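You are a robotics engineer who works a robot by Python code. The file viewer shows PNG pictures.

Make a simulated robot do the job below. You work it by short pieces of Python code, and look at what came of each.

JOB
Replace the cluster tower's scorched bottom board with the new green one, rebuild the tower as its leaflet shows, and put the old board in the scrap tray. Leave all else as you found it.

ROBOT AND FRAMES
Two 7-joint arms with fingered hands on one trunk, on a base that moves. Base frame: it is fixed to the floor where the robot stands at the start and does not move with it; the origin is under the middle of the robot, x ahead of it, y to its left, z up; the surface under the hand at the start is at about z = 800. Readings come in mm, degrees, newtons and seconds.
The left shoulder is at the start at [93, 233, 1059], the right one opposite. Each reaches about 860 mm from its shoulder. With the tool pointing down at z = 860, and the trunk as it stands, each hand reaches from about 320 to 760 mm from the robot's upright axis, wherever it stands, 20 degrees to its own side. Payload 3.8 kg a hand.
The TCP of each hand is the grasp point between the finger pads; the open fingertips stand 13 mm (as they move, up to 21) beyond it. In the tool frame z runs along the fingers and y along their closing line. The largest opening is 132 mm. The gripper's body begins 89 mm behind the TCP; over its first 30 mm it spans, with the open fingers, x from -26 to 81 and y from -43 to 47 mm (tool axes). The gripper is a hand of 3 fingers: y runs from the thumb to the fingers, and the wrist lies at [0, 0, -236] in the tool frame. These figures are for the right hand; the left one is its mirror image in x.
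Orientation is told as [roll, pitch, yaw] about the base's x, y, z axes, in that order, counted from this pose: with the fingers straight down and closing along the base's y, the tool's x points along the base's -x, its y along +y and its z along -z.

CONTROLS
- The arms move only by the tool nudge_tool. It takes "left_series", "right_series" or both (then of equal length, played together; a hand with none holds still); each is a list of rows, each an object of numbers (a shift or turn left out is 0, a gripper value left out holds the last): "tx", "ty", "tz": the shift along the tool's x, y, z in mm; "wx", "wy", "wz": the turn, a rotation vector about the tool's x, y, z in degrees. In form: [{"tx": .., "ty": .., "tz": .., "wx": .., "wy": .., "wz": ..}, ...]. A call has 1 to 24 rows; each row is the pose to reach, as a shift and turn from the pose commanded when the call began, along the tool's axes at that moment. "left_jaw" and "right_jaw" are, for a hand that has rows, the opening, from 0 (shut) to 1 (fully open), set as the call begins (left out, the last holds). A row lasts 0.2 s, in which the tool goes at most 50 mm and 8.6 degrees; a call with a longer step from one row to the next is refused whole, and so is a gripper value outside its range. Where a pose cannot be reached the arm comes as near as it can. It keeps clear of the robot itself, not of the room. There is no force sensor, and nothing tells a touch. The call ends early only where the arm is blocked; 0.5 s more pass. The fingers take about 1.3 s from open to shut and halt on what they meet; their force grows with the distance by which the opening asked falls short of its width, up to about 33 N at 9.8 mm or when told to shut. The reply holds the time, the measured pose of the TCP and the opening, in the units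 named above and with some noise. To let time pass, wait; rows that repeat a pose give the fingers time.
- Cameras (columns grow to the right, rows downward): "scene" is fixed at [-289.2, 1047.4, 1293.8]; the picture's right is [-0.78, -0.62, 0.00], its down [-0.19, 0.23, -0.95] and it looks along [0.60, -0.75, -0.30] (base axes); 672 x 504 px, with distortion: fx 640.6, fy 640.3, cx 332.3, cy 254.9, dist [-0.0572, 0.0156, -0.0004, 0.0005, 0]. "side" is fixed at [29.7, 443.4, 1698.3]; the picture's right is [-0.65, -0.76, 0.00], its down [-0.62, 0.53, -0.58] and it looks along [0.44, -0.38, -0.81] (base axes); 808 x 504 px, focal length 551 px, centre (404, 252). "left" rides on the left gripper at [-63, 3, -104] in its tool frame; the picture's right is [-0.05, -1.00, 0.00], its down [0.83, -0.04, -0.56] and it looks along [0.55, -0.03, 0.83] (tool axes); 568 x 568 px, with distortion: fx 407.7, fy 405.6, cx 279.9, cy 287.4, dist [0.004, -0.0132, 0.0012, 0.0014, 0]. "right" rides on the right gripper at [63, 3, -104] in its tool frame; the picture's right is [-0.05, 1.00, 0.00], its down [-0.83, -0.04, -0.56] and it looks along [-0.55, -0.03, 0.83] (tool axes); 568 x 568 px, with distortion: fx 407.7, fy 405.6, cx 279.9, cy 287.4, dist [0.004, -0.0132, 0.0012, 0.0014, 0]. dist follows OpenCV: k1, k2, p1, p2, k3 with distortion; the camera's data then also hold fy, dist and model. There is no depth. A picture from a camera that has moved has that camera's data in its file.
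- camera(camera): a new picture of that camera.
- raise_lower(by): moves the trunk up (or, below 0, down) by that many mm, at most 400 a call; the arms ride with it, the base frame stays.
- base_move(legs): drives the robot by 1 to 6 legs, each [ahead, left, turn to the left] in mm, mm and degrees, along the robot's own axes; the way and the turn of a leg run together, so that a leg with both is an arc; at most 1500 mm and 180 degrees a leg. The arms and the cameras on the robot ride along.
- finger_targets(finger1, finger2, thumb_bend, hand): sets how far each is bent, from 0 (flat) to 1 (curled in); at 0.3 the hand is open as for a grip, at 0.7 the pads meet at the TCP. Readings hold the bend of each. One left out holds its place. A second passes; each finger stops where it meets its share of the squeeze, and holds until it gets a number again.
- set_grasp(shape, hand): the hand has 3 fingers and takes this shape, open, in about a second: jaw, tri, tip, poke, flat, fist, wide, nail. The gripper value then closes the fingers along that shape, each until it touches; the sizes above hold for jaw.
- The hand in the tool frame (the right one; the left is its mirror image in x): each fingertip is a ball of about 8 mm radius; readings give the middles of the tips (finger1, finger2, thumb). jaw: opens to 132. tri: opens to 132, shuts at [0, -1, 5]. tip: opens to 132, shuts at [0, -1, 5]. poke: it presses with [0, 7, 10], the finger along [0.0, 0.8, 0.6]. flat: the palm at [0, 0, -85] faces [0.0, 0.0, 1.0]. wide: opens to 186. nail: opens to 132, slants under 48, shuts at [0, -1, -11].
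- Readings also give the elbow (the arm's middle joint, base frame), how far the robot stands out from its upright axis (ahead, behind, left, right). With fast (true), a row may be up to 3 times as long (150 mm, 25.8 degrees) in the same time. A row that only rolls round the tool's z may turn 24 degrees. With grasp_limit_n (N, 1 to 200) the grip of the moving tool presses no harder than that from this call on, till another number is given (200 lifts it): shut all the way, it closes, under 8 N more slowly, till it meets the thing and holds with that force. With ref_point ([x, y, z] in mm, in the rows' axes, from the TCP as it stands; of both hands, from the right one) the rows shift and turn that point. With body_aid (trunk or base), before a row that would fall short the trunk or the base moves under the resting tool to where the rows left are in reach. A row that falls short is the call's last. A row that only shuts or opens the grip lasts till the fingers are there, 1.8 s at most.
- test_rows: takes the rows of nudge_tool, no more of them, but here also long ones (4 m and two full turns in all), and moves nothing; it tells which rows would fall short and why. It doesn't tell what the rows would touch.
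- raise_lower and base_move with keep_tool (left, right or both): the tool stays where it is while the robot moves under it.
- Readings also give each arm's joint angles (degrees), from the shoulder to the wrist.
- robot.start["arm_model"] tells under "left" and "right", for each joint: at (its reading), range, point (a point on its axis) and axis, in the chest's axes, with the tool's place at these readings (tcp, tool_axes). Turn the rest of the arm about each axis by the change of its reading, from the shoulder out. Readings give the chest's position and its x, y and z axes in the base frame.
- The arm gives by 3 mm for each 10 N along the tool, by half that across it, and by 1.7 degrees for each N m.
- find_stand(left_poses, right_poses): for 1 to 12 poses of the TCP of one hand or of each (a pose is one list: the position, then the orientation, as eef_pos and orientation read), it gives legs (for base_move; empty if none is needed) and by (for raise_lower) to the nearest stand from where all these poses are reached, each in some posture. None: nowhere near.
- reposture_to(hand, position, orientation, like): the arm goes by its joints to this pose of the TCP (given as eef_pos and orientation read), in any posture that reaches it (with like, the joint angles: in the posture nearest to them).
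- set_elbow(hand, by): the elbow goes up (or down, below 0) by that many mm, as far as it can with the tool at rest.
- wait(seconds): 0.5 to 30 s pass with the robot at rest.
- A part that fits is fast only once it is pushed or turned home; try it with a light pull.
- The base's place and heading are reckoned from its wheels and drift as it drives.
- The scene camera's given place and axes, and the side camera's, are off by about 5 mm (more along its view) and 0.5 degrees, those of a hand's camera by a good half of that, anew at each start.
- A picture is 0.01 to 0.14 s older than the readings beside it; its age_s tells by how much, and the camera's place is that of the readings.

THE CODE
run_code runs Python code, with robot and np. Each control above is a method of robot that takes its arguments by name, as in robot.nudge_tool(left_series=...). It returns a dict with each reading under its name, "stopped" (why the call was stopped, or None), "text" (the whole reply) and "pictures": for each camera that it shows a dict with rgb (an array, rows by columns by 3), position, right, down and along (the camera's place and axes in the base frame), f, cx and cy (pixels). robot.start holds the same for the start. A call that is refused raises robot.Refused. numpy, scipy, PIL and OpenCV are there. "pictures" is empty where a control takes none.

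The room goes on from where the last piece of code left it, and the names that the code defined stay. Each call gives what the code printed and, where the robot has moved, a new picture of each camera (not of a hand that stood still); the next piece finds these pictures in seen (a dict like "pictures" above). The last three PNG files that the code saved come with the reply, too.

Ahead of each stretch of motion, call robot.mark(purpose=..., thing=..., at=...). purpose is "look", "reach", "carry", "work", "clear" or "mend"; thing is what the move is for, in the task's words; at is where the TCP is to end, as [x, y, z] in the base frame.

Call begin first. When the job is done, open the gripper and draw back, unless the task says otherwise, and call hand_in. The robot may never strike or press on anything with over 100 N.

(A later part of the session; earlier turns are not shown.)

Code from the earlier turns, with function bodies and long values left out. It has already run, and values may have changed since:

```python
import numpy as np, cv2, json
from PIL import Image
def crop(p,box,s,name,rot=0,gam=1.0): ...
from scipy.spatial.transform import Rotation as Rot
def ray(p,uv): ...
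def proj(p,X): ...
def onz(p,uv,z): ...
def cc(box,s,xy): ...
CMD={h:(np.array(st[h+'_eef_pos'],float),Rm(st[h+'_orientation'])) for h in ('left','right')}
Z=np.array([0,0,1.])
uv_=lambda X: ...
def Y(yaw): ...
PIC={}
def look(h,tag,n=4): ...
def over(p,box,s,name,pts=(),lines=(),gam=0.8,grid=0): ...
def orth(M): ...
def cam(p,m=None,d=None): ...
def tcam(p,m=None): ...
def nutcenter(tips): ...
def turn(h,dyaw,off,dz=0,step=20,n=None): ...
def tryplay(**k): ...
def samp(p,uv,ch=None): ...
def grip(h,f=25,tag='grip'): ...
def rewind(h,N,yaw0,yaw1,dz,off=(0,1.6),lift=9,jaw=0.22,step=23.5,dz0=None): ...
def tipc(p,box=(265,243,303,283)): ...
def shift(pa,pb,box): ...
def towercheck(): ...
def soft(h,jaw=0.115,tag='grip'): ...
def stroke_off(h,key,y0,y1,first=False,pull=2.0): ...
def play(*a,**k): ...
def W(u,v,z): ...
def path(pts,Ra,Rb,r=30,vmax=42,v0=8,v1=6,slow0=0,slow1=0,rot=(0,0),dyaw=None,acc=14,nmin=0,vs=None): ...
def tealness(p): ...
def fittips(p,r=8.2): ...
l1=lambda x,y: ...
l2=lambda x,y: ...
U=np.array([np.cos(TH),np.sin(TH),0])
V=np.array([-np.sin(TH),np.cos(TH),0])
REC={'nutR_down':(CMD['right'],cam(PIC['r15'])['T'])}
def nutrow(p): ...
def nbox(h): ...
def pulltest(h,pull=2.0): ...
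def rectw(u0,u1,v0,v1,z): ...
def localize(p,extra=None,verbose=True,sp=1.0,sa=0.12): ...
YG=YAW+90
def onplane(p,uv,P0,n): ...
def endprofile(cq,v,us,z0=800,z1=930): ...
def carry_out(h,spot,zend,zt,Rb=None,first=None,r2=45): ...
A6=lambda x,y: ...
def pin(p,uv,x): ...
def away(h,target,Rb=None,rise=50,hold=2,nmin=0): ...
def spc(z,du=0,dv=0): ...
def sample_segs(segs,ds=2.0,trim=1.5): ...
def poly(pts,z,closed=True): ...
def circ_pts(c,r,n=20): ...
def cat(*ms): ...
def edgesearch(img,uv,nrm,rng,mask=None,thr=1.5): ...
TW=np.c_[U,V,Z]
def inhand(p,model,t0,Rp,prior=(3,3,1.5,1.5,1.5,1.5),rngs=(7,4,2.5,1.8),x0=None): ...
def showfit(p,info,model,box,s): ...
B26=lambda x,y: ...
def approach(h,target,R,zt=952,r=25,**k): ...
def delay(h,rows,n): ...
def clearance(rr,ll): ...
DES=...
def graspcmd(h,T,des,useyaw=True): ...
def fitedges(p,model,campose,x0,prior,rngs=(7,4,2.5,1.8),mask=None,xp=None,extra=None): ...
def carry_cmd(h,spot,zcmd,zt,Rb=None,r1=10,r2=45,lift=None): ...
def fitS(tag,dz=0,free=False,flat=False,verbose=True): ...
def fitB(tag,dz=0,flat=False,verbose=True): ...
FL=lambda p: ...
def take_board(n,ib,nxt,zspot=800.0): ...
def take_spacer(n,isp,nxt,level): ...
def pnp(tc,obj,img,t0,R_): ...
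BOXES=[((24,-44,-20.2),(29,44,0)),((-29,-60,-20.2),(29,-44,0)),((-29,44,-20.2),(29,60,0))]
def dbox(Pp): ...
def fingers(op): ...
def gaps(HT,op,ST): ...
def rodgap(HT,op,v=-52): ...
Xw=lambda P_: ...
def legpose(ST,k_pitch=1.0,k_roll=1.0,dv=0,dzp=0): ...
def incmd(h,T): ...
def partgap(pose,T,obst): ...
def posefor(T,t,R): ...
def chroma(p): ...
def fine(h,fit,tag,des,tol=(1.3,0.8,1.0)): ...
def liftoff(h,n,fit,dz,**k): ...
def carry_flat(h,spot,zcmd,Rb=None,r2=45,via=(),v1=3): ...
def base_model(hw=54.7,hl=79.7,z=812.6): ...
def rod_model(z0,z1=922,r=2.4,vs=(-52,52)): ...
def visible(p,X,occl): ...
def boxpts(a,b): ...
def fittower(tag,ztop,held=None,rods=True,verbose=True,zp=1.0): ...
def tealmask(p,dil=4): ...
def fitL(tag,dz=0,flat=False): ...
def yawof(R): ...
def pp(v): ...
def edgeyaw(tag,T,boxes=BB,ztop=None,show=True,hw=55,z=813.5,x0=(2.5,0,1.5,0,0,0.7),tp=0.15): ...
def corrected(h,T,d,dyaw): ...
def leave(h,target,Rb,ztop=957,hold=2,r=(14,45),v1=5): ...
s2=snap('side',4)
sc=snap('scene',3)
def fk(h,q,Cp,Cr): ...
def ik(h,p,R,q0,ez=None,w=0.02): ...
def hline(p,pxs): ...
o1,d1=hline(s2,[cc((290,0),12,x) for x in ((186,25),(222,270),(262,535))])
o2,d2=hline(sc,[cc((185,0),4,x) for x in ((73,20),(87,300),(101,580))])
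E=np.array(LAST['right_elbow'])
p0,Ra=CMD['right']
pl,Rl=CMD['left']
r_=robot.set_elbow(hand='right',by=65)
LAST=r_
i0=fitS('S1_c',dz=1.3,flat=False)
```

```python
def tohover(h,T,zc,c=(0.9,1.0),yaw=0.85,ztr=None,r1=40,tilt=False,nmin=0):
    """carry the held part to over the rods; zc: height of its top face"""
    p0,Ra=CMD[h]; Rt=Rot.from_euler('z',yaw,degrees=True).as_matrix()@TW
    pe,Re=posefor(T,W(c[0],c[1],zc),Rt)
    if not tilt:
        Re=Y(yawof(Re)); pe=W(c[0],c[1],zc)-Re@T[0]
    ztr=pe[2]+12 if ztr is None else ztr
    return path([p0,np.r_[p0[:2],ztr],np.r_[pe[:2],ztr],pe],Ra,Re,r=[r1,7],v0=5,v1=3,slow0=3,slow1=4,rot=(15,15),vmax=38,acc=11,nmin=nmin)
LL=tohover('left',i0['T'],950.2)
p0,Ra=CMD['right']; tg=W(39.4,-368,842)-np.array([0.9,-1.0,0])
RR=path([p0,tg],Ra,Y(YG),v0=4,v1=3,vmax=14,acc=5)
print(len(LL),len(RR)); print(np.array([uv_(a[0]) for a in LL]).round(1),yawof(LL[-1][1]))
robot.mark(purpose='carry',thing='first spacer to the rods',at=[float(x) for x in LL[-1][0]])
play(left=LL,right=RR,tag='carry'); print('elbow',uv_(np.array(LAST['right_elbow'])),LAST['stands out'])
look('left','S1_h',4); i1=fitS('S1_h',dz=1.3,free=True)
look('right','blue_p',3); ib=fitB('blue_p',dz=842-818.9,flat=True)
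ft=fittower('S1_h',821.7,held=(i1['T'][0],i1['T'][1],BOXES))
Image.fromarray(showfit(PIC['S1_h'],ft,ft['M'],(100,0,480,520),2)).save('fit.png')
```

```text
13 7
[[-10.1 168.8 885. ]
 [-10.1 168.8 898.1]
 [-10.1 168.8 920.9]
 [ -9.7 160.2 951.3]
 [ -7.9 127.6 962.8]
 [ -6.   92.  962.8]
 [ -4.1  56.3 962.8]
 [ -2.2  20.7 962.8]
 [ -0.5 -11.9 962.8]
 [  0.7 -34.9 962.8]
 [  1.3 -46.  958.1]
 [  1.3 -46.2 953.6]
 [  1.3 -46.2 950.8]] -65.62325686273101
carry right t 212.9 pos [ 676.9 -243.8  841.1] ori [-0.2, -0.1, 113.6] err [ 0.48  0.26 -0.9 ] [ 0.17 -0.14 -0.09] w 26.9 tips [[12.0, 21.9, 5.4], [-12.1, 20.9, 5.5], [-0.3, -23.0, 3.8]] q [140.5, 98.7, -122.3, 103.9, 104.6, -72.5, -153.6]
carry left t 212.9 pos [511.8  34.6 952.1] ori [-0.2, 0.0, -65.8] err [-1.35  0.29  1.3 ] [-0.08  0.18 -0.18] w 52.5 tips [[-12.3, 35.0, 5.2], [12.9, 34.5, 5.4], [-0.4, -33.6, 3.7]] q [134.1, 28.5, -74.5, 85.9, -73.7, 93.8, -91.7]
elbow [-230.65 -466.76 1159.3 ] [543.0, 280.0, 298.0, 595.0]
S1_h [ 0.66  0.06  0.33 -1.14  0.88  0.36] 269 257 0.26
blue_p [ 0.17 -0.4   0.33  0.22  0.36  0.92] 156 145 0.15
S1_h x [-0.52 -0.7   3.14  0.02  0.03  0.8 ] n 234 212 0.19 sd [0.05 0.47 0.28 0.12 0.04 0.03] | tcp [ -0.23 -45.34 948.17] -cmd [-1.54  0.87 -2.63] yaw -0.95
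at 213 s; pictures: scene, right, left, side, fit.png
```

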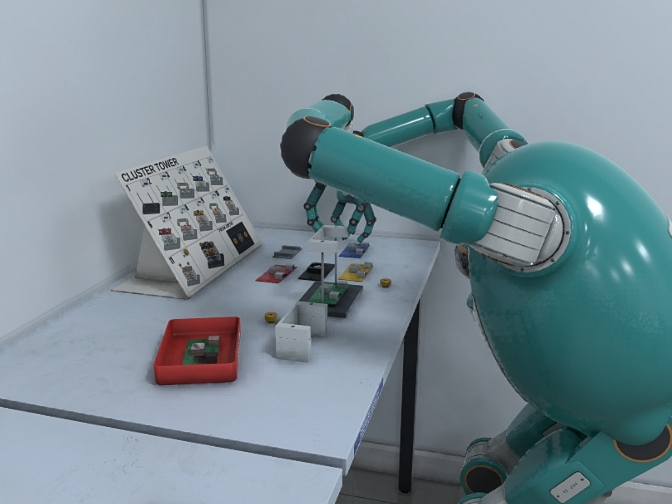

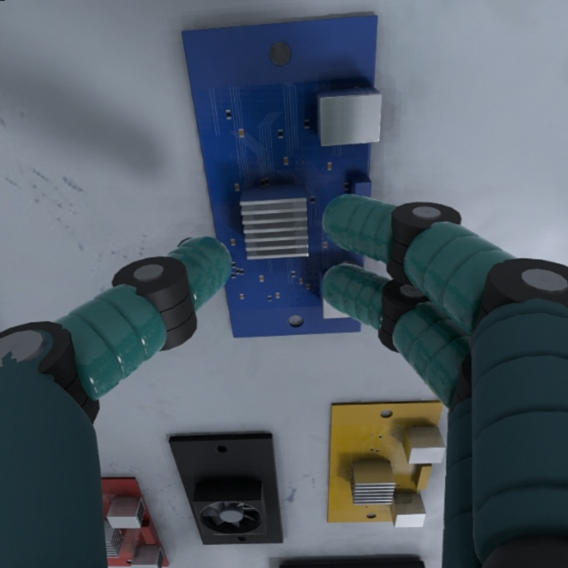

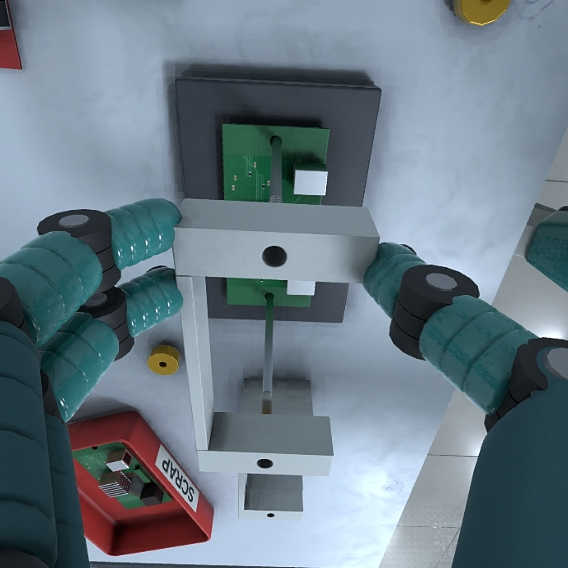

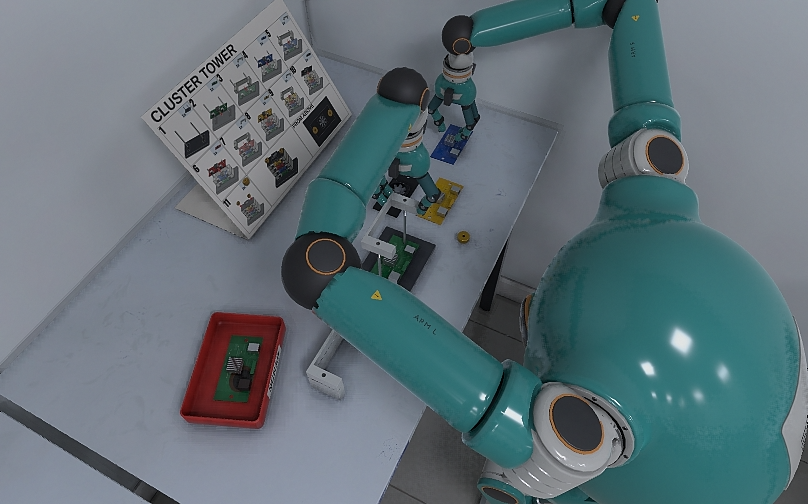

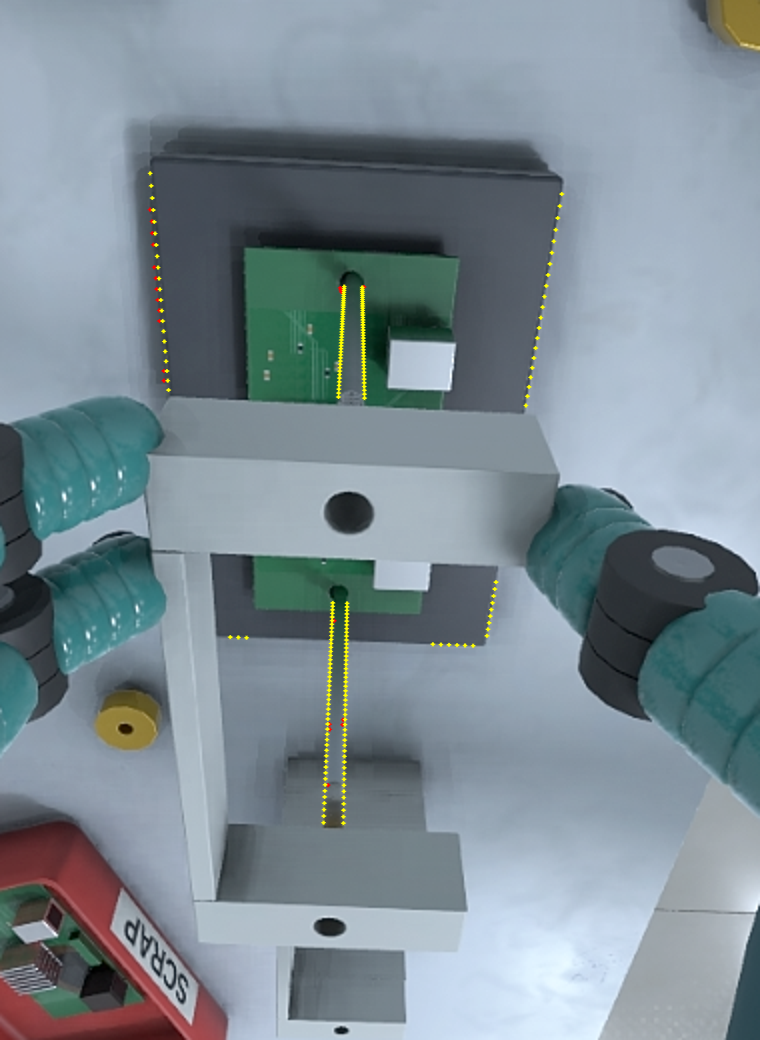

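```python
EL=np.array(LAST['left_elbow']); sd_=seen['side']; print('left elbow px',proj(sd_,EL),'dist',(EL-sd_['position'])@sd_['along'],'radius',39/551*((EL-sd_['position'])@sd_['along']))
p=PIC['S1_h']
def towerT(tag):
    p=PIC[tag]; Tt,TR=cam(p)['T']; Tt=(Tt+p['tcp'][0])/2; TR=orth(TR+p['tcp'][1]); return TR.T@(W(0,0,925)-Tt),TR.T@TW
def fitboardT(tag,zt,T,boxes=BOXES,x0=(0,0,0,0,0,0.8),zp=1.0,ch=True):
    p=PIC[tag]; tc=tcam(p); t0,Rp=towerT(tag); piv=np.array([0,0,925.])
    f0=lambda P_:proj(tc,t0+(P_-piv)@Rp.T); occ=[proj(tc,T[0]+boxpts(a,b)@T[1].T) for a,b in boxes]+[f0(boxpts((-33,-42,zt),(-10,42,zt+13)))]+[f0(boxpts((-2.4,v-2.4,zt),(2.4,v+2.4,925))) for v in (-52,52)]
    B=sample_segs([((29,-60,zt),(29,60,zt)),((-29,-60,zt),(-29,60,zt)),((-29,60,zt),(29,60,zt)),((-29,-60,zt-1.9),(29,-60,zt-1.9))],ds=2); k=visible(p,f0(B[0]),occ); M=(B[0][k]-piv,B[1][k])
    x,i_=inhand(chroma(p) if ch else p,M,t0,Rp,prior=(3,3,zp,0.15,0.15,1.0),rngs=(7,4,2.5,2),x0=np.array(x0,float)); i_['M']=M; i_['x']=x
    print(tag,'board x',x,i_['n'],i_['inl'],i_['med'],'sd',i_['sd']); return i_
def holes(Tw,T,zb=-20.2):
    """rod tips minus the holes' lower mouths, in tower axes"""
    out=[]
    for v in (-52,52):
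        hm=T[0]+T[1]@np.array([0,v,zb]); out.append(np.array([0,v,0.4])-Tw[1].T@(hm-Tw[0]))
    return np.array(out)
fb=fitboardT('S1_h',821.7,i1['T'])
print('by base+rods',holes(ft['T'],i1['T'])); print('by board',holes(fb['T'],i1['T']))
tc=tcam(p); pr=fb['proj']
im=over(p,(170,65,390,215),6,None,pts=[pr(fb['M'][0]),pr(np.array([(u,-80,813.5-925) for u in np.linspace(-55,55,12)]+[(2.4*np.cos(a),-52+2.4*np.sin(a),821.7-925) for a in np.radians(np.arange(0,360,45))]))],gam=0.6)
Image.fromarray(im).save('fit.png')
```

```text
left elbow px [320.76 275.4 ] dist 643.1603699999998 radius 45.5231477858439
S1_h board x [-0.04  0.49  0.93  0.   -0.02  0.79] 88 88 0.07 sd [0.27 0.19 0.26 0.12 0.14 0.07]
by base+rods [[ 0.1  -1.19 -2.66]
 [ 0.3  -1.16 -0.36]]
by board [[ 0.58 -0.   -4.85]
 [ 0.79  0.02 -2.59]]
at 213 s; pictures: fit.png
```

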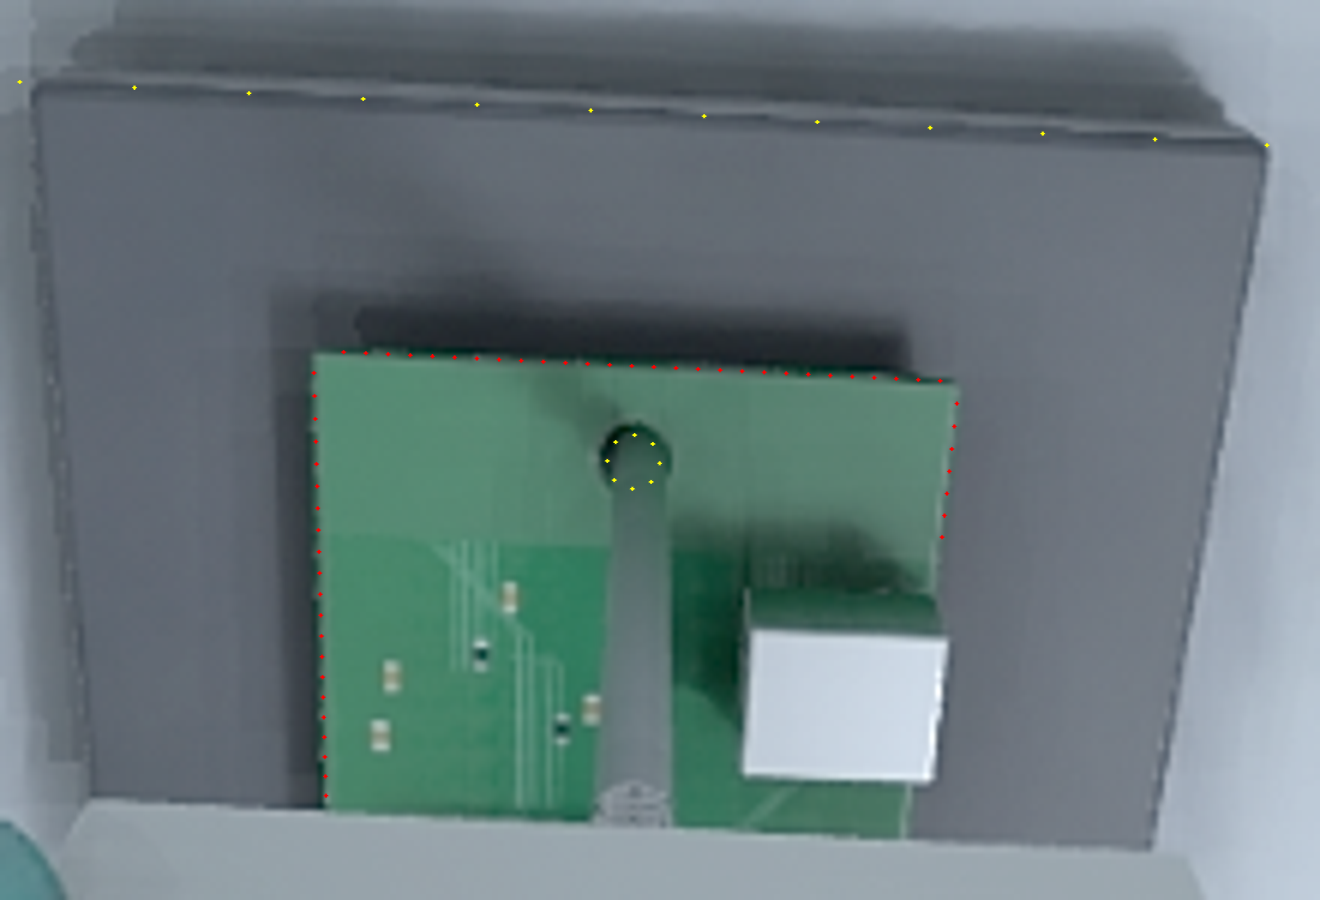

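```python
pn,Rn=corrected('left',i1['T'],(0.2,-0.4),0.0)
g,Rg=graspcmd('right',ib['T'],DES['board'],True); print(uv_(g),yawof(Rg))
RR=path([CMD['right'][0],g],CMD['right'][1],Rg,v0=5,v1=3,vmax=8,acc=4)
robot.mark(purpose='carry',thing='first spacer onto the rods',at=[float(x) for x in pn-Z*11])
play(left=[(pn-Z*1.5,Rn),(pn-Z*4,Rn),(pn-Z*7,Rn),(pn-Z*11,Rn)],right=RR,tag='thread'); print('elbow',uv_(np.array(LAST['right_elbow'])),LAST['stands out'])
look('left','S1_i',4); i2=fitS('S1_i',dz=1.3,free=True)
look('right','blue_g',3); ib=fitB('blue_g',flat=True)
```

```text
[  39.15 -367.05  819.23] 114.6071626761801
thread right t 214.2 pos [ 677.6 -243.5  818.1] ori [-0.3, -0.1, 114.7] err [ 0.89  0.79 -1.13] [ 0.22 -0.23  0.09] w 26.9 tips [[12.0, 21.9, 5.4], [-12.1, 20.9, 5.5], [-0.3, -23.0, 3.8]] q [137.3, 97.5, -122.7, 103.9, 103.8, -68.8, -154.2]
thread left t 214.2 pos [512.9  33.7 938.8] ori [-0.2, 0.0, -65.8] err [-0.6  -0.33 -1.  ] [-0.08  0.18 -0.18] w 52.5 tips [[-12.3, 35.0, 5.2], [12.9, 34.5, 5.4], [-0.4, -33.6, 3.7]] q [133.1, 28.2, -75.1, 86.3, -74.5, 93.0, -91.6]
elbow [-221.7  -466.76 1156.8 ] [544.0, 280.0, 298.0, 594.0]
S1_i [ 0.65  0.09  0.47 -1.01  0.89  0.38] 266 249 0.26
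blue_g [-0.61 -0.9  -0.23  0.2   0.38 -0.08] 156 144 0.17
at 214 s; pictures: scene, right, left, side
```

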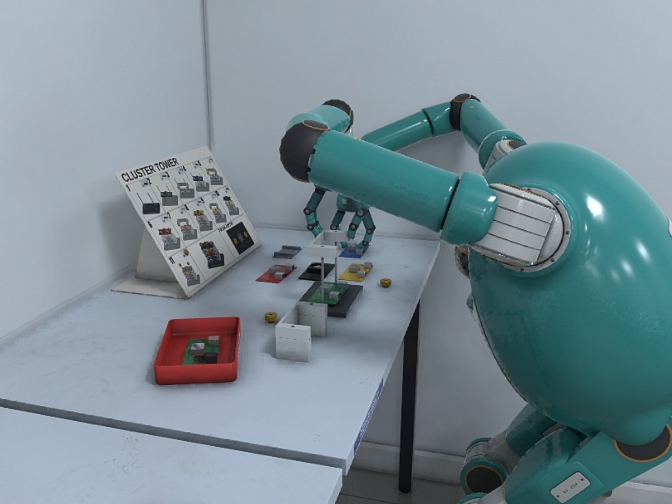

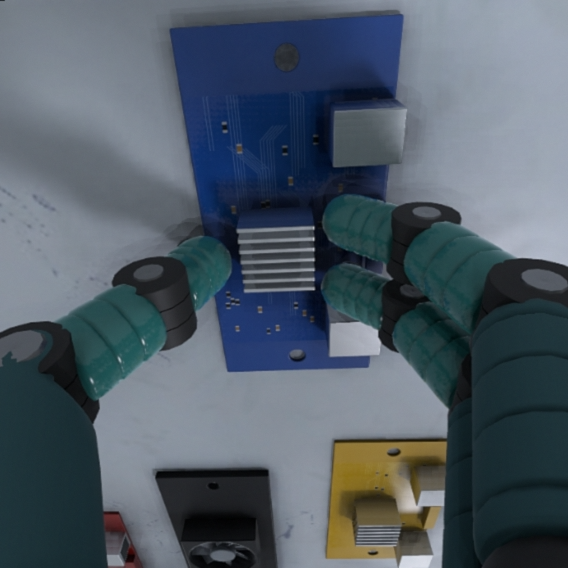

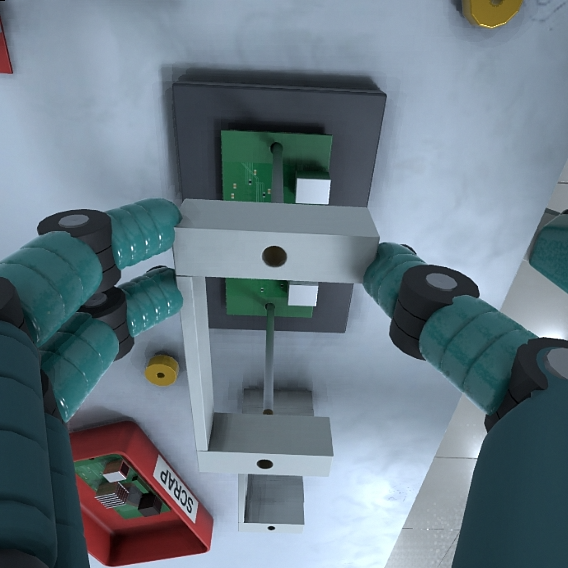

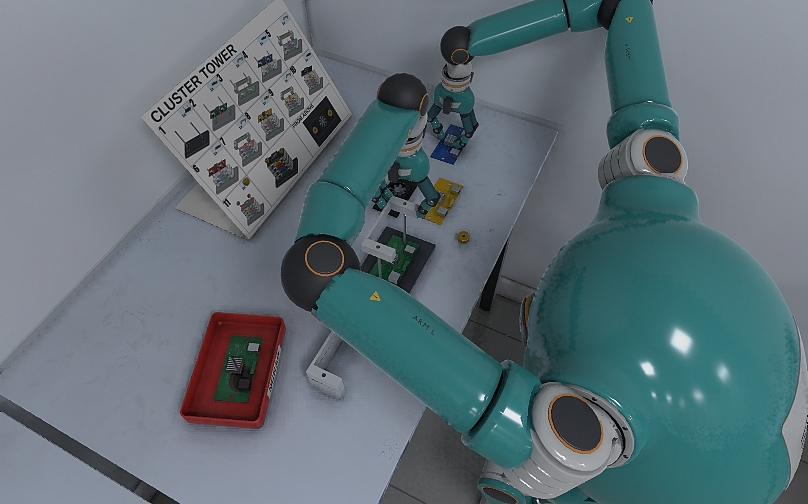

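```python
REC['S1']['thread']=CMD['left']
p0,Ra=CMD['left']; LL=path([p0,np.r_[p0[:2],842.7]],Ra,Ra,v0=6,v1=2,vmax=24,acc=7,slow1=3)
pr_,Rr=CMD['right']
robot.mark(purpose='carry',thing='first spacer down onto the green board',at=[float(x) for x in LL[-1][0]])
play(left=LL,right=[(pr_-V*0.8-U*0.3,Rr)],tag='seat'); print('elbow',uv_(np.array(LAST['right_elbow'])),LAST['stands out'])
look('left','S1_s',4); i3=fitS('S1_s',dz=1.3)
look('right','blue_g',3); ib=fitB('blue_g',flat=True)
if np.abs(ib['x'][:3]).max()<1.0:
    robot.mark(purpose='reach',thing='blue board',at=[float(x) for x in CMD['right'][0]])
    grip('right',15); look('right','blue_c',3); ib=fitB('blue_c')
```

```text
seat right t 216.1 pos [ 676.5 -245.1  818.2] ori [-0.3, -0.1, 114.7] err [-0.25  0.05 -1.03] [ 0.22 -0.23  0.09] w 26.9 tips [[12.0, 21.9, 5.4], [-12.1, 20.9, 5.5], [-0.3, -23.0, 3.8]] q [137.3, 97.7, -122.7, 104.1, 103.7, -68.8, -154.1]
seat left t 216.1 pos [512.5  34.2 844.3] ori [-0.2, 0.0, -65.8] err [-1.    0.17  1.6 ] [-0.08  0.18 -0.18] w 52.5 tips [[-12.3, 35.0, 5.2], [12.9, 34.5, 5.4], [-0.4, -33.6, 3.7]] q [124.8, 26.5, -80.4, 90.1, -82.8, 85.4, -89.2]
elbow [-225.59 -466.91 1154.2 ] [543.0, 280.0, 300.0, 594.0]
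S1_s [ 0.74 -0.06  1.04 -0.39  0.81  0.24] 218 206 0.22
blue_g [ 0.43 -0.56 -0.06  0.18  0.36 -0.07] 157 144 0.15
grip right t 217.0 pos [ 676.5 -245.2  818.1] ori [-0.3, -0.1, 114.7] err [-0.25 -0.05 -1.13] [ 0.22 -0.23  0.09] w 18.2 tips [[10.9, 17.7, 5.1], [-12.5, 15.9, 4.2], [-0.1, -18.6, 3.6]] q [137.3, 97.7, -122.7, 104.1, 103.7, -68.8, -154.2]
blue_c [ 0.07 -0.57  0.46  0.27 -0.42 -0.54] 153 142 0.15
at 217 s; pictures: scene, right, left, side
```

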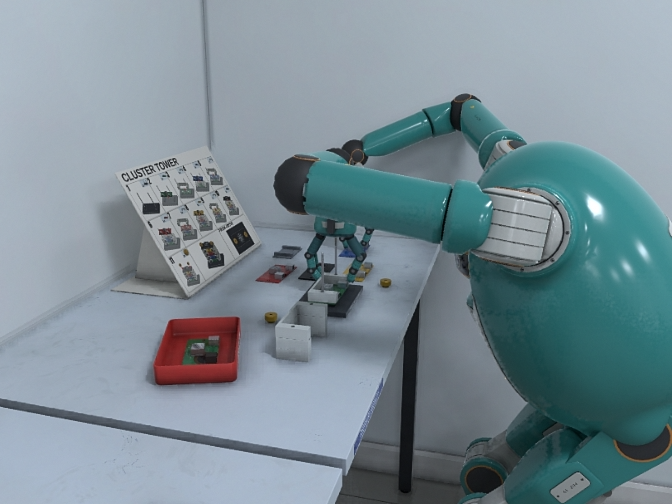

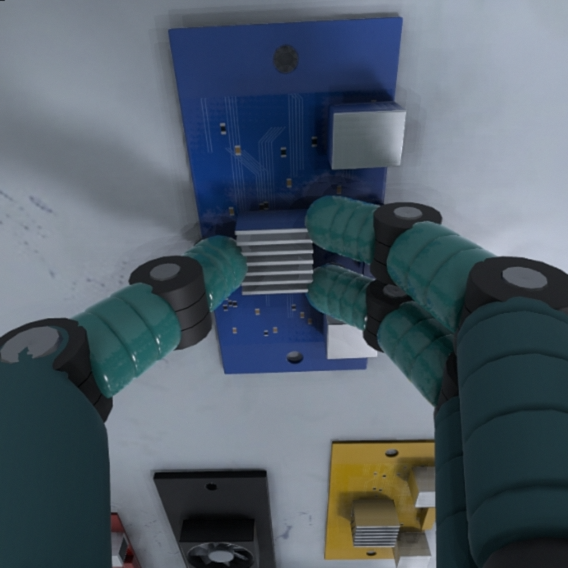

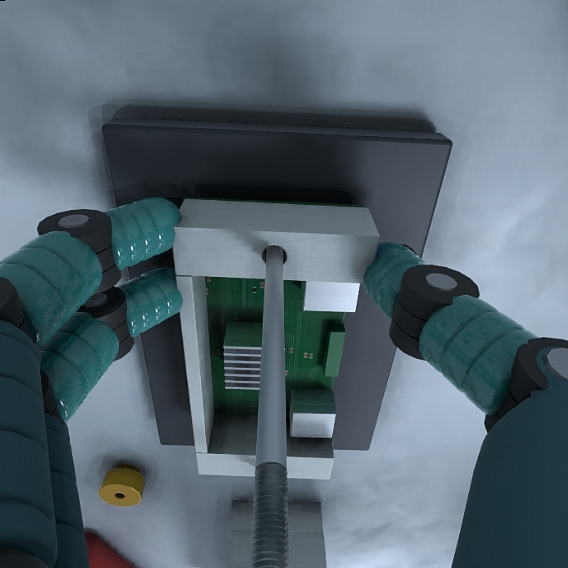

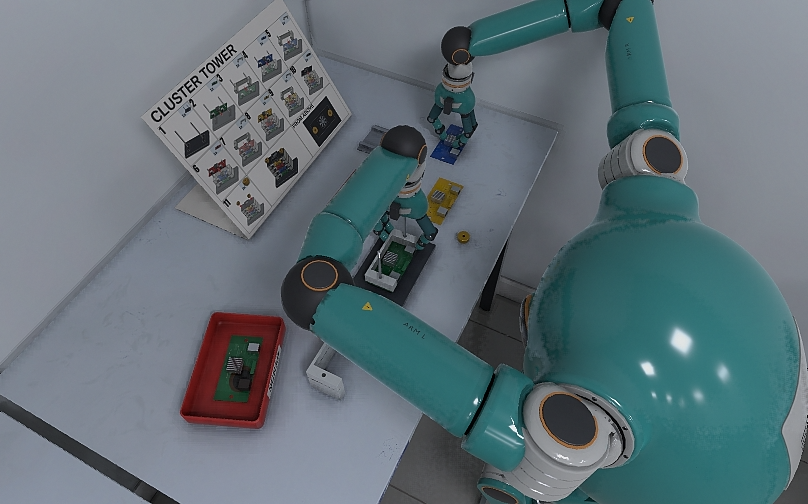

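```python
REC['S1']['seat']=CMD['left']
def boardhover(T,ztop=932.0,c=(1.1,0.5),yaw=1.0,ztr=958,via=(),r=None):
    p0,Ra=CMD['right']; Rt=Rot.from_euler('z',yaw,degrees=True).as_matrix()@TW
    pe,Re=posefor(T,W(c[0],c[1],ztop),Rt); Re=Y(yawof(Re)); pe=W(c[0],c[1],ztop)-Re@T[0]
    pts=[p0]+list(via)+[np.r_[pe[:2],ztr],pe]
    return path(pts,Ra,Re,r=r,v0=5,v1=3,slow0=3,slow1=4,rot=(15,15),vmax=38,acc=11)
def sync(LL,RR,first='left',gap=175):
    a,b=(LL,RR) if first=='left' else (RR,LL); h='right' if first=='left' else 'left'
    for d in range(0,15):
        bb=delay(h,b,d)
        if clearance(a,bb).min()>=min(gap,clearance([a[-1]],[b[-1]])[0]-1): break
    return (a,bb) if first=='left' else (bb,a)
p0=CMD['right'][0]
RR=boardhover(ib['T'],via=[p0+Z*45,W(8,-190,958)],r=[30,45,7])
LL=leave('left',W(-10,168.8,885),Y(-66.3),r=(12,45),v1=5)
LL,RR=sync(LL,RR); print(len(LL),len(RR),clearance(LL,RR))
print(np.hstack([np.array([uv_(a[0]) for a in (X+[X[-1]]*30)[:max(len(LL),len(RR))]]).round(0) for X in (LL,RR)]))
```

```text
14 17 [323. 323. 317. 292. 261. 234. 241. 247. 252. 255. 257. 238. 206. 182. 170. 168. 168.]
[[   2.  -47.  843.   39. -368.  825.]
 [   2.  -47.  843.   39. -368.  838.]
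 [   2.  -47.  857.   38. -362.  860.]
 [   2.  -47.  882.   34. -337.  880.]
 [   2.  -47.  918.   28. -306.  897.]
 [   1.  -42.  955.   23. -275.  913.]
 [  -1.   -3.  956.   17. -243.  930.]
 [  -3.   36.  955.   12. -211.  946.]
 [  -5.   74.  954.    9. -177.  955.]
 [  -7.  113.  953.    7. -141.  958.]
 [  -9.  151.  946.    7. -105.  958.]
 [ -10.  168.  918.    6.  -70.  958.]
 [ -10.  169.  896.    6.  -37.  958.]
 [ -10.  169.  885.    5.  -13.  958.]
 [ -10.  169.  885.    5.   -0.  956.]
 [ -10.  169.  885.    5.    1.  951.]
 [ -10.  169.  885.    5.    1.  948.]]
at 217 s; pictures: none, as the robot has not moved
```

```python
robot.mark(purpose='carry',thing='blue board to the rods',at=[float(x) for x in RR[-1][0]])
play(left=LL,right=RR,lj=0.53,tag='carry'); print('elbow',uv_(np.array(LAST['right_elbow'])))
look('right','blue_h',4); i1=fitB('blue_h')
look('left','S2_pre',3); ip=fitS('S2_pre',dz=885-860.6+0.5,flat=True)
def holeview(tag,T,s=10,name='hole.png',d=3.2):
    p=PIC[tag]; tc=tcam(p); c=np.round(proj(tc,T[0]+T[1]@np.array([0,-52,0]))).astype(int); box=(c[0]-30,c[1]-30,c[0]+30,c[1]+30)
    a=p['rgb'][box[1]:box[3],box[0]:box[2]].astype(float); m=a[20:40,20:40]; lo,hi=np.percentile(m,1),np.percentile(m,99.5)
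    a=np.clip((a-lo)/(hi-lo)*230+10,0,255).astype(np.uint8)
    Image.fromarray(a).resize((60*s,60*s),Image.BICUBIC).save(name); return box
def tipoff(tag,T,box,xy,s=10):
    p=PIC[tag]; tc=tcam(p); t0,Rp=towerT(tag); X=onplane(tc,cc(box,s,xy),t0+Rp@np.array([0,-52,0.4]),Rp[:,2])
    o=T[1].T@(X-T[0])-np.array([0,-52,0]); 
    # slide along the rod to the board's plane
    n=T[1].T@Rp[:,2]; o2=o-n*(o[2]+1)/n[2]; print('tip from hole',o,'at plane',o2); return o2
box=holeview('blue_h',i1['T']); e=edgeyaw('blue_h',i1['T'],ztop=841.9)
```

```text
carry right t 220.7 pos [498.8  80.1 948.6] ori [0.2, 0.0, 115.0] err [1.21 0.86 0.26] [-0.08  0.18 -0.23] w 18.4 tips [[12.5, 16.8, 5.3], [-12.5, 15.9, 4.2], [0.1, -16.9, 4.1]] q [151.0, 54.1, -103.1, 107.0, 121.4, -75.2, -106.7]
carry left t 220.7 pos [414.1 225.6 886.4] ori [0.0, 0.1, -66.3] err [-2.3  -1.06  1.4 ] [ 0.09  0.04 -0.  ] w 69.0 tips [[-12.3, 42.9, 5.0], [12.1, 43.7, 5.0], [-0.4, -44.1, 4.5]] q [119.0, 65.1, -73.9, 120.5, -78.3, 89.2, -97.7]
elbow [ -93.59 -275.08 1245.2 ]
blue_h [ 0.12 -0.45  0.71  0.64 -1.02 -0.41] 151 134 0.15
S2_pre [ 1.9  -0.31 -1.14  0.13 -0.02  0.11] 252 250 0.22
blue_h x [ 3.09 -0.    2.7  -0.   -0.01 -0.13] 6 5 0.29 sd [1.65 2.   0.71 0.15 0.15 1.48] tower in part: centre [ 0.09 -0.65 -4.52] rot [-0.62  0.84 -1.07]
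at 221 s; pictures: scene, right, left, side, hole.png, fit.png
```

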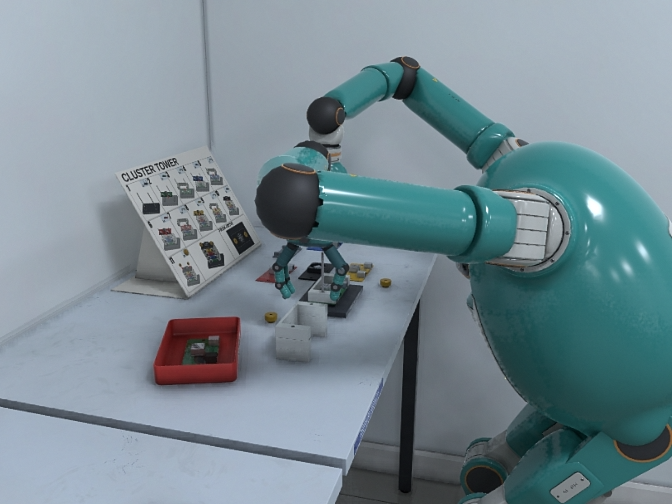

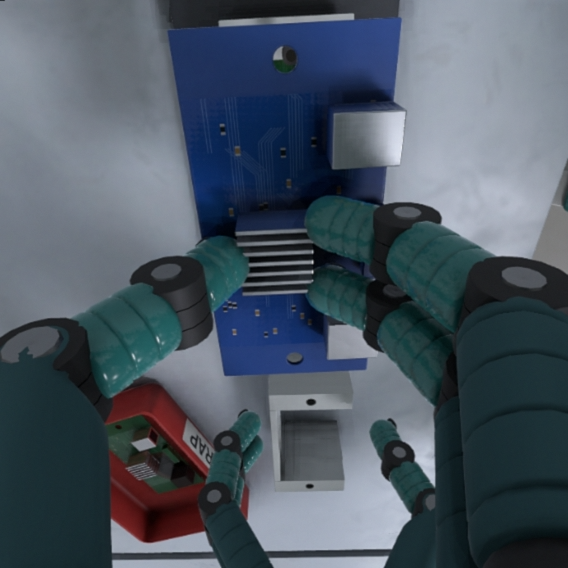

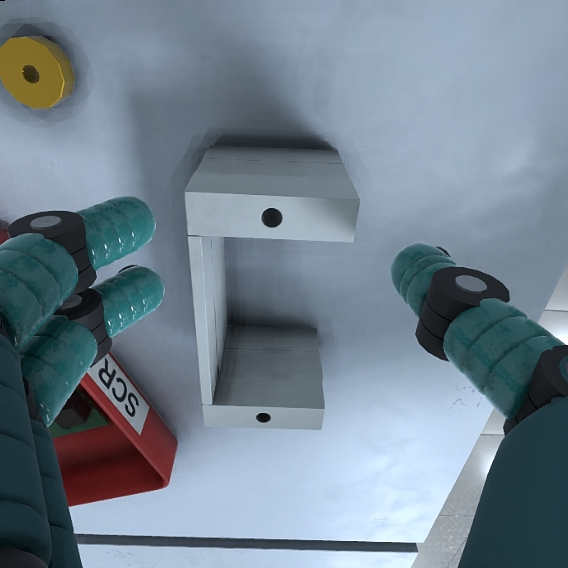

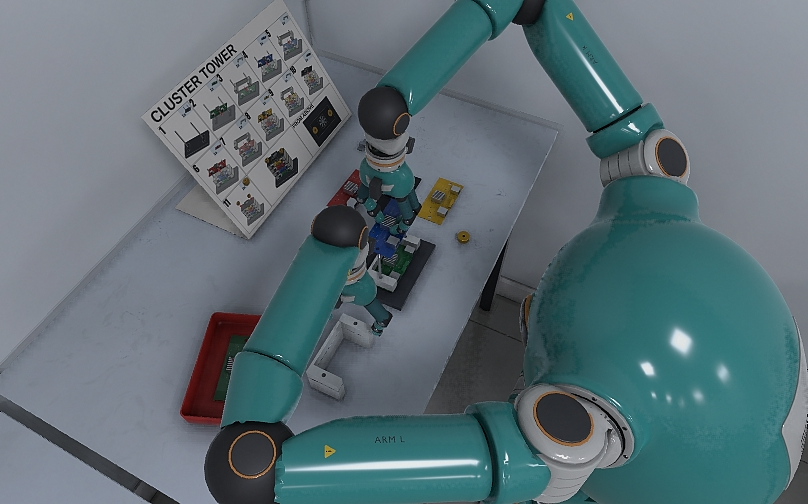

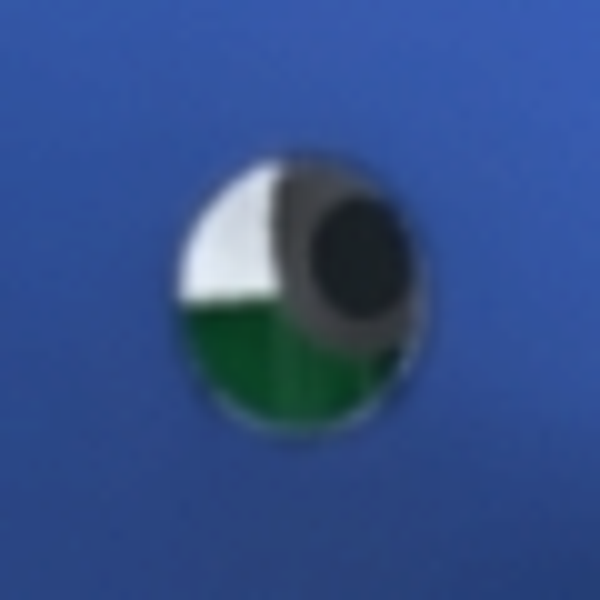

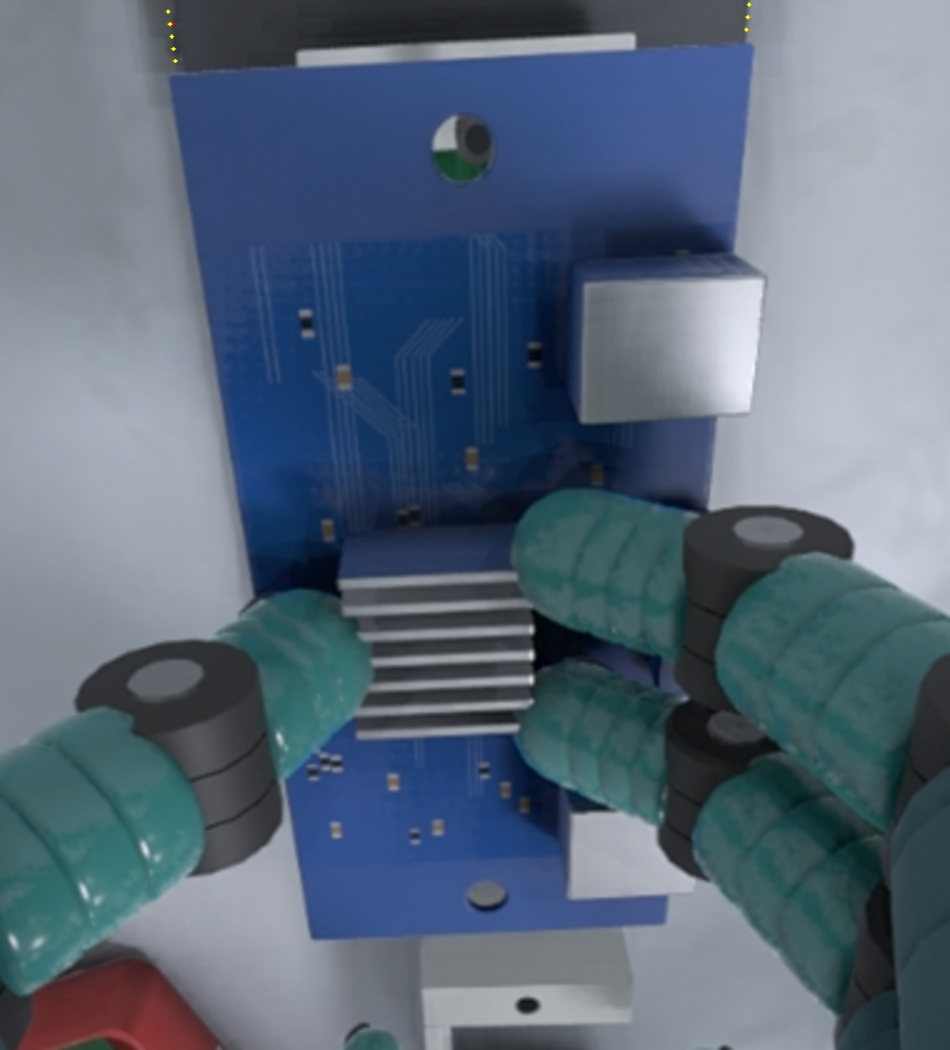

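```python
o=tipoff('blue_h',i1['T'],box,(362,256))
pn,Rn=corrected('right',i1['T'],o[:2],0.0)
g,Rg=graspcmd('left',ip['T'],DES['spacer'],True); print(uv_(g),yawof(Rg))
LL=path([CMD['left'][0],g],CMD['left'][1],Rg,v0=5,v1=3,vmax=9,acc=4)
robot.mark(purpose='carry',thing='blue board onto the rods',at=[float(x) for x in pn-Z*10])
play(right=[(pn-Z*0.8,Rn),(pn-Z*2.5,Rn),(pn-Z*6,Rn),(pn-Z*10,Rn)],left=LL,tag='thread')
look('right','blue_i',4); i2=fitB('blue_i')
look('left','S2_g',3); i0=fitS('S2_g',flat=True)
Image.fromarray(np.hstack([over(PIC['blue_i'],(246,20,326,100),6,None),over(PIC['blue_i'],(255,320,335,400),6,None)])).save('hole.png')
```

```text
tip from hole [-1.8  -0.61 -6.24] at plane [-1.72 -0.55 -1.  ]
[ -8.01 168.49 858.96] -66.19024451366728
thread right t 222.0 pos [496.9  77.7 937.8] ori [0.1, 0.0, 115.0] err [ 0.64 -0.32 -0.54] [-0.04  0.09 -0.23] w 18.4 tips [[12.5, 16.8, 5.3], [-12.5, 15.9, 4.2], [0.1, -16.9, 4.1]] q [150.1, 54.1, -103.4, 108.3, 120.2, -74.1, -105.7]
thread left t 222.0 pos [416.5 225.5 859.1] ori [0.0, 0.1, -66.3] err [-1.85 -1.67  0.14] [ 0.09  0.04 -0.11] w 69.0 tips [[-12.3, 42.9, 5.0], [12.1, 43.7, 5.0], [-0.4, -44.1, 4.5]] q [116.1, 64.1, -75.4, 120.6, -82.0, 87.2, -97.5]
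blue_i [ 0.14 -0.46  0.82  0.55 -1.15 -0.43] 152 129 0.14
S2_g [-1.11  1.05  0.93  0.11 -0.    0.05] 252 242 0.26
at 222 s; pictures: scene, right, left, side, hole.png
```

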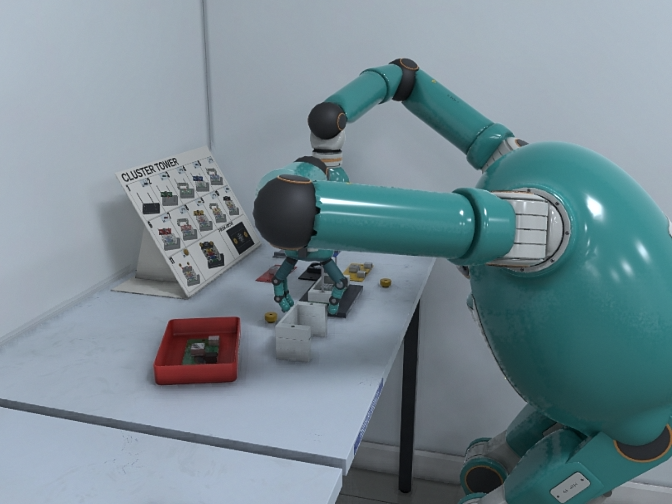

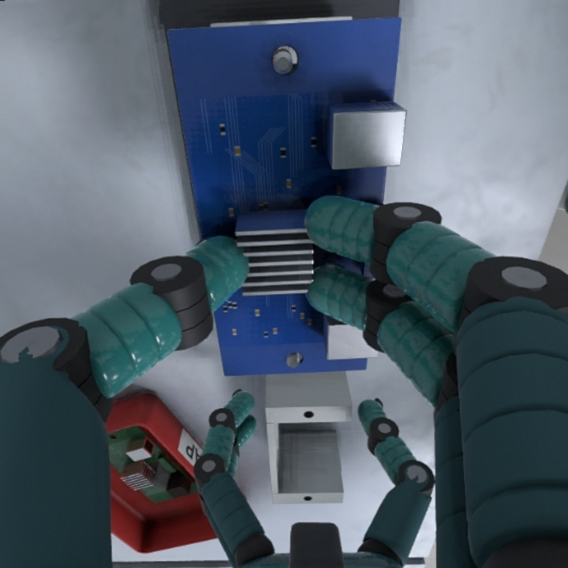

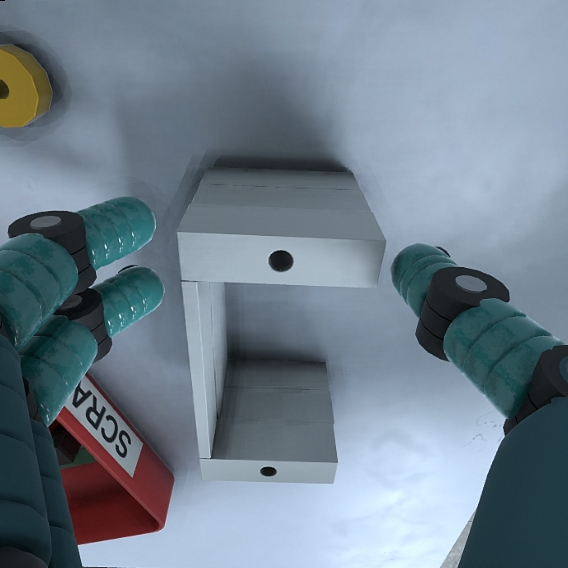

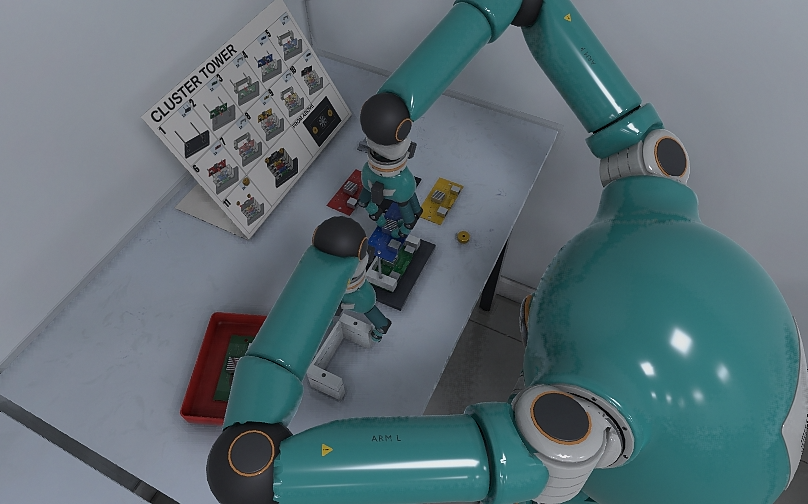

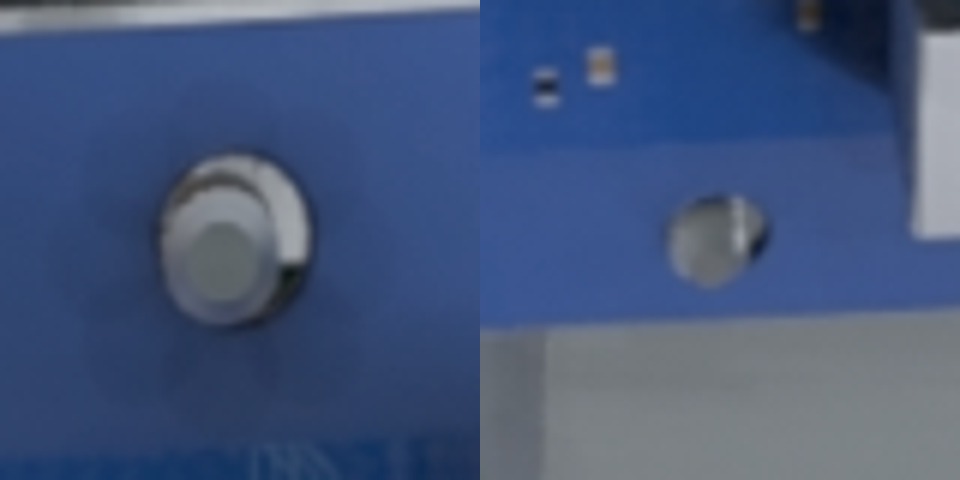

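```python
def seat_rows(h,zs,sh=(0,0)):
    p0,Ra=CMD[h]; pe=np.r_[(p0+U*sh[0]+V*sh[1])[:2],zs]
    return path([p0,np.r_[pe[:2],p0[2]-8],pe],Ra,Ra,r=3,v0=6,v1=2,vmax=24,acc=7,slow1=3)
REC['blue']['thread']=CMD['right']
RR=seat_rows('right',843.8+i2['T'][0][2],(0.5,0.4))
pl,Rl=CMD['left']; LL=[(pl-U*0.7+V*0.9+Z*0.4,Rl)]
robot.mark(purpose='carry',thing='blue board down onto the spacer',at=[float(x) for x in RR[-1][0]])
play(right=RR,left=LL,tag='seat')
look('right','blue_s',4); i3=fitB('blue_s')
look('left','S2_g',3); i0=fitS('S2_g',flat=True)
if (np.abs(i0['x'][:3])<(1.3,0.8,1.2)).all():
    robot.mark(purpose='reach',thing='second spacer',at=[float(x) for x in CMD['left'][0]])
    grip('left',22); look('left','S2_c',3); i0=fitS('S2_c')
```

```text
seat right t 223.8 pos [498.5  76.6 859. ] ori [0.1, 0.0, 115.0] err [ 1.95 -1.98 -0.78] [-0.04  0.09 -0.23] w 18.4 tips [[12.5, 16.8, 5.3], [-12.5, 15.9, 4.2], [0.1, -16.9, 4.1]] q [143.2, 51.0, -107.8, 111.4, 111.7, -65.0, -101.5]
seat left t 223.8 pos [416.7 225.3 859.9] ori [0.0, 0.1, -66.3] err [-0.64 -2.41  0.54] [ 0.09  0.04 -0.11] w 69.0 tips [[-12.3, 42.9, 5.0], [12.1, 43.7, 5.0], [-0.4, -44.1, 4.5]] q [115.7, 64.2, -75.5, 120.6, -82.2, 87.0, -97.6]
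blue_s [ 0.16 -0.63  1.26  0.08 -0.23 -0.54] 141 129 0.14
S2_g [-0.86  0.05  0.21  0.09  0.    0.07] 252 242 0.26
grip left t 225.1 pos [416.7 225.4 859.8] ori [0.0, 0.1, -66.3] err [-0.64 -2.31  0.44] [ 0.09  0.04 -0.11] w 52.8 tips [[-11.5, 34.9, 5.3], [12.2, 35.5, 4.8], [-0.4, -33.9, 4.2]] q [115.7, 64.2, -75.5, 120.6, -82.2, 87.0, -97.6]
S2_c [0.65 0.41 0.27 0.22 0.64 0.57] 235 229 0.25
at 225 s; pictures: scene, right, left, side
```

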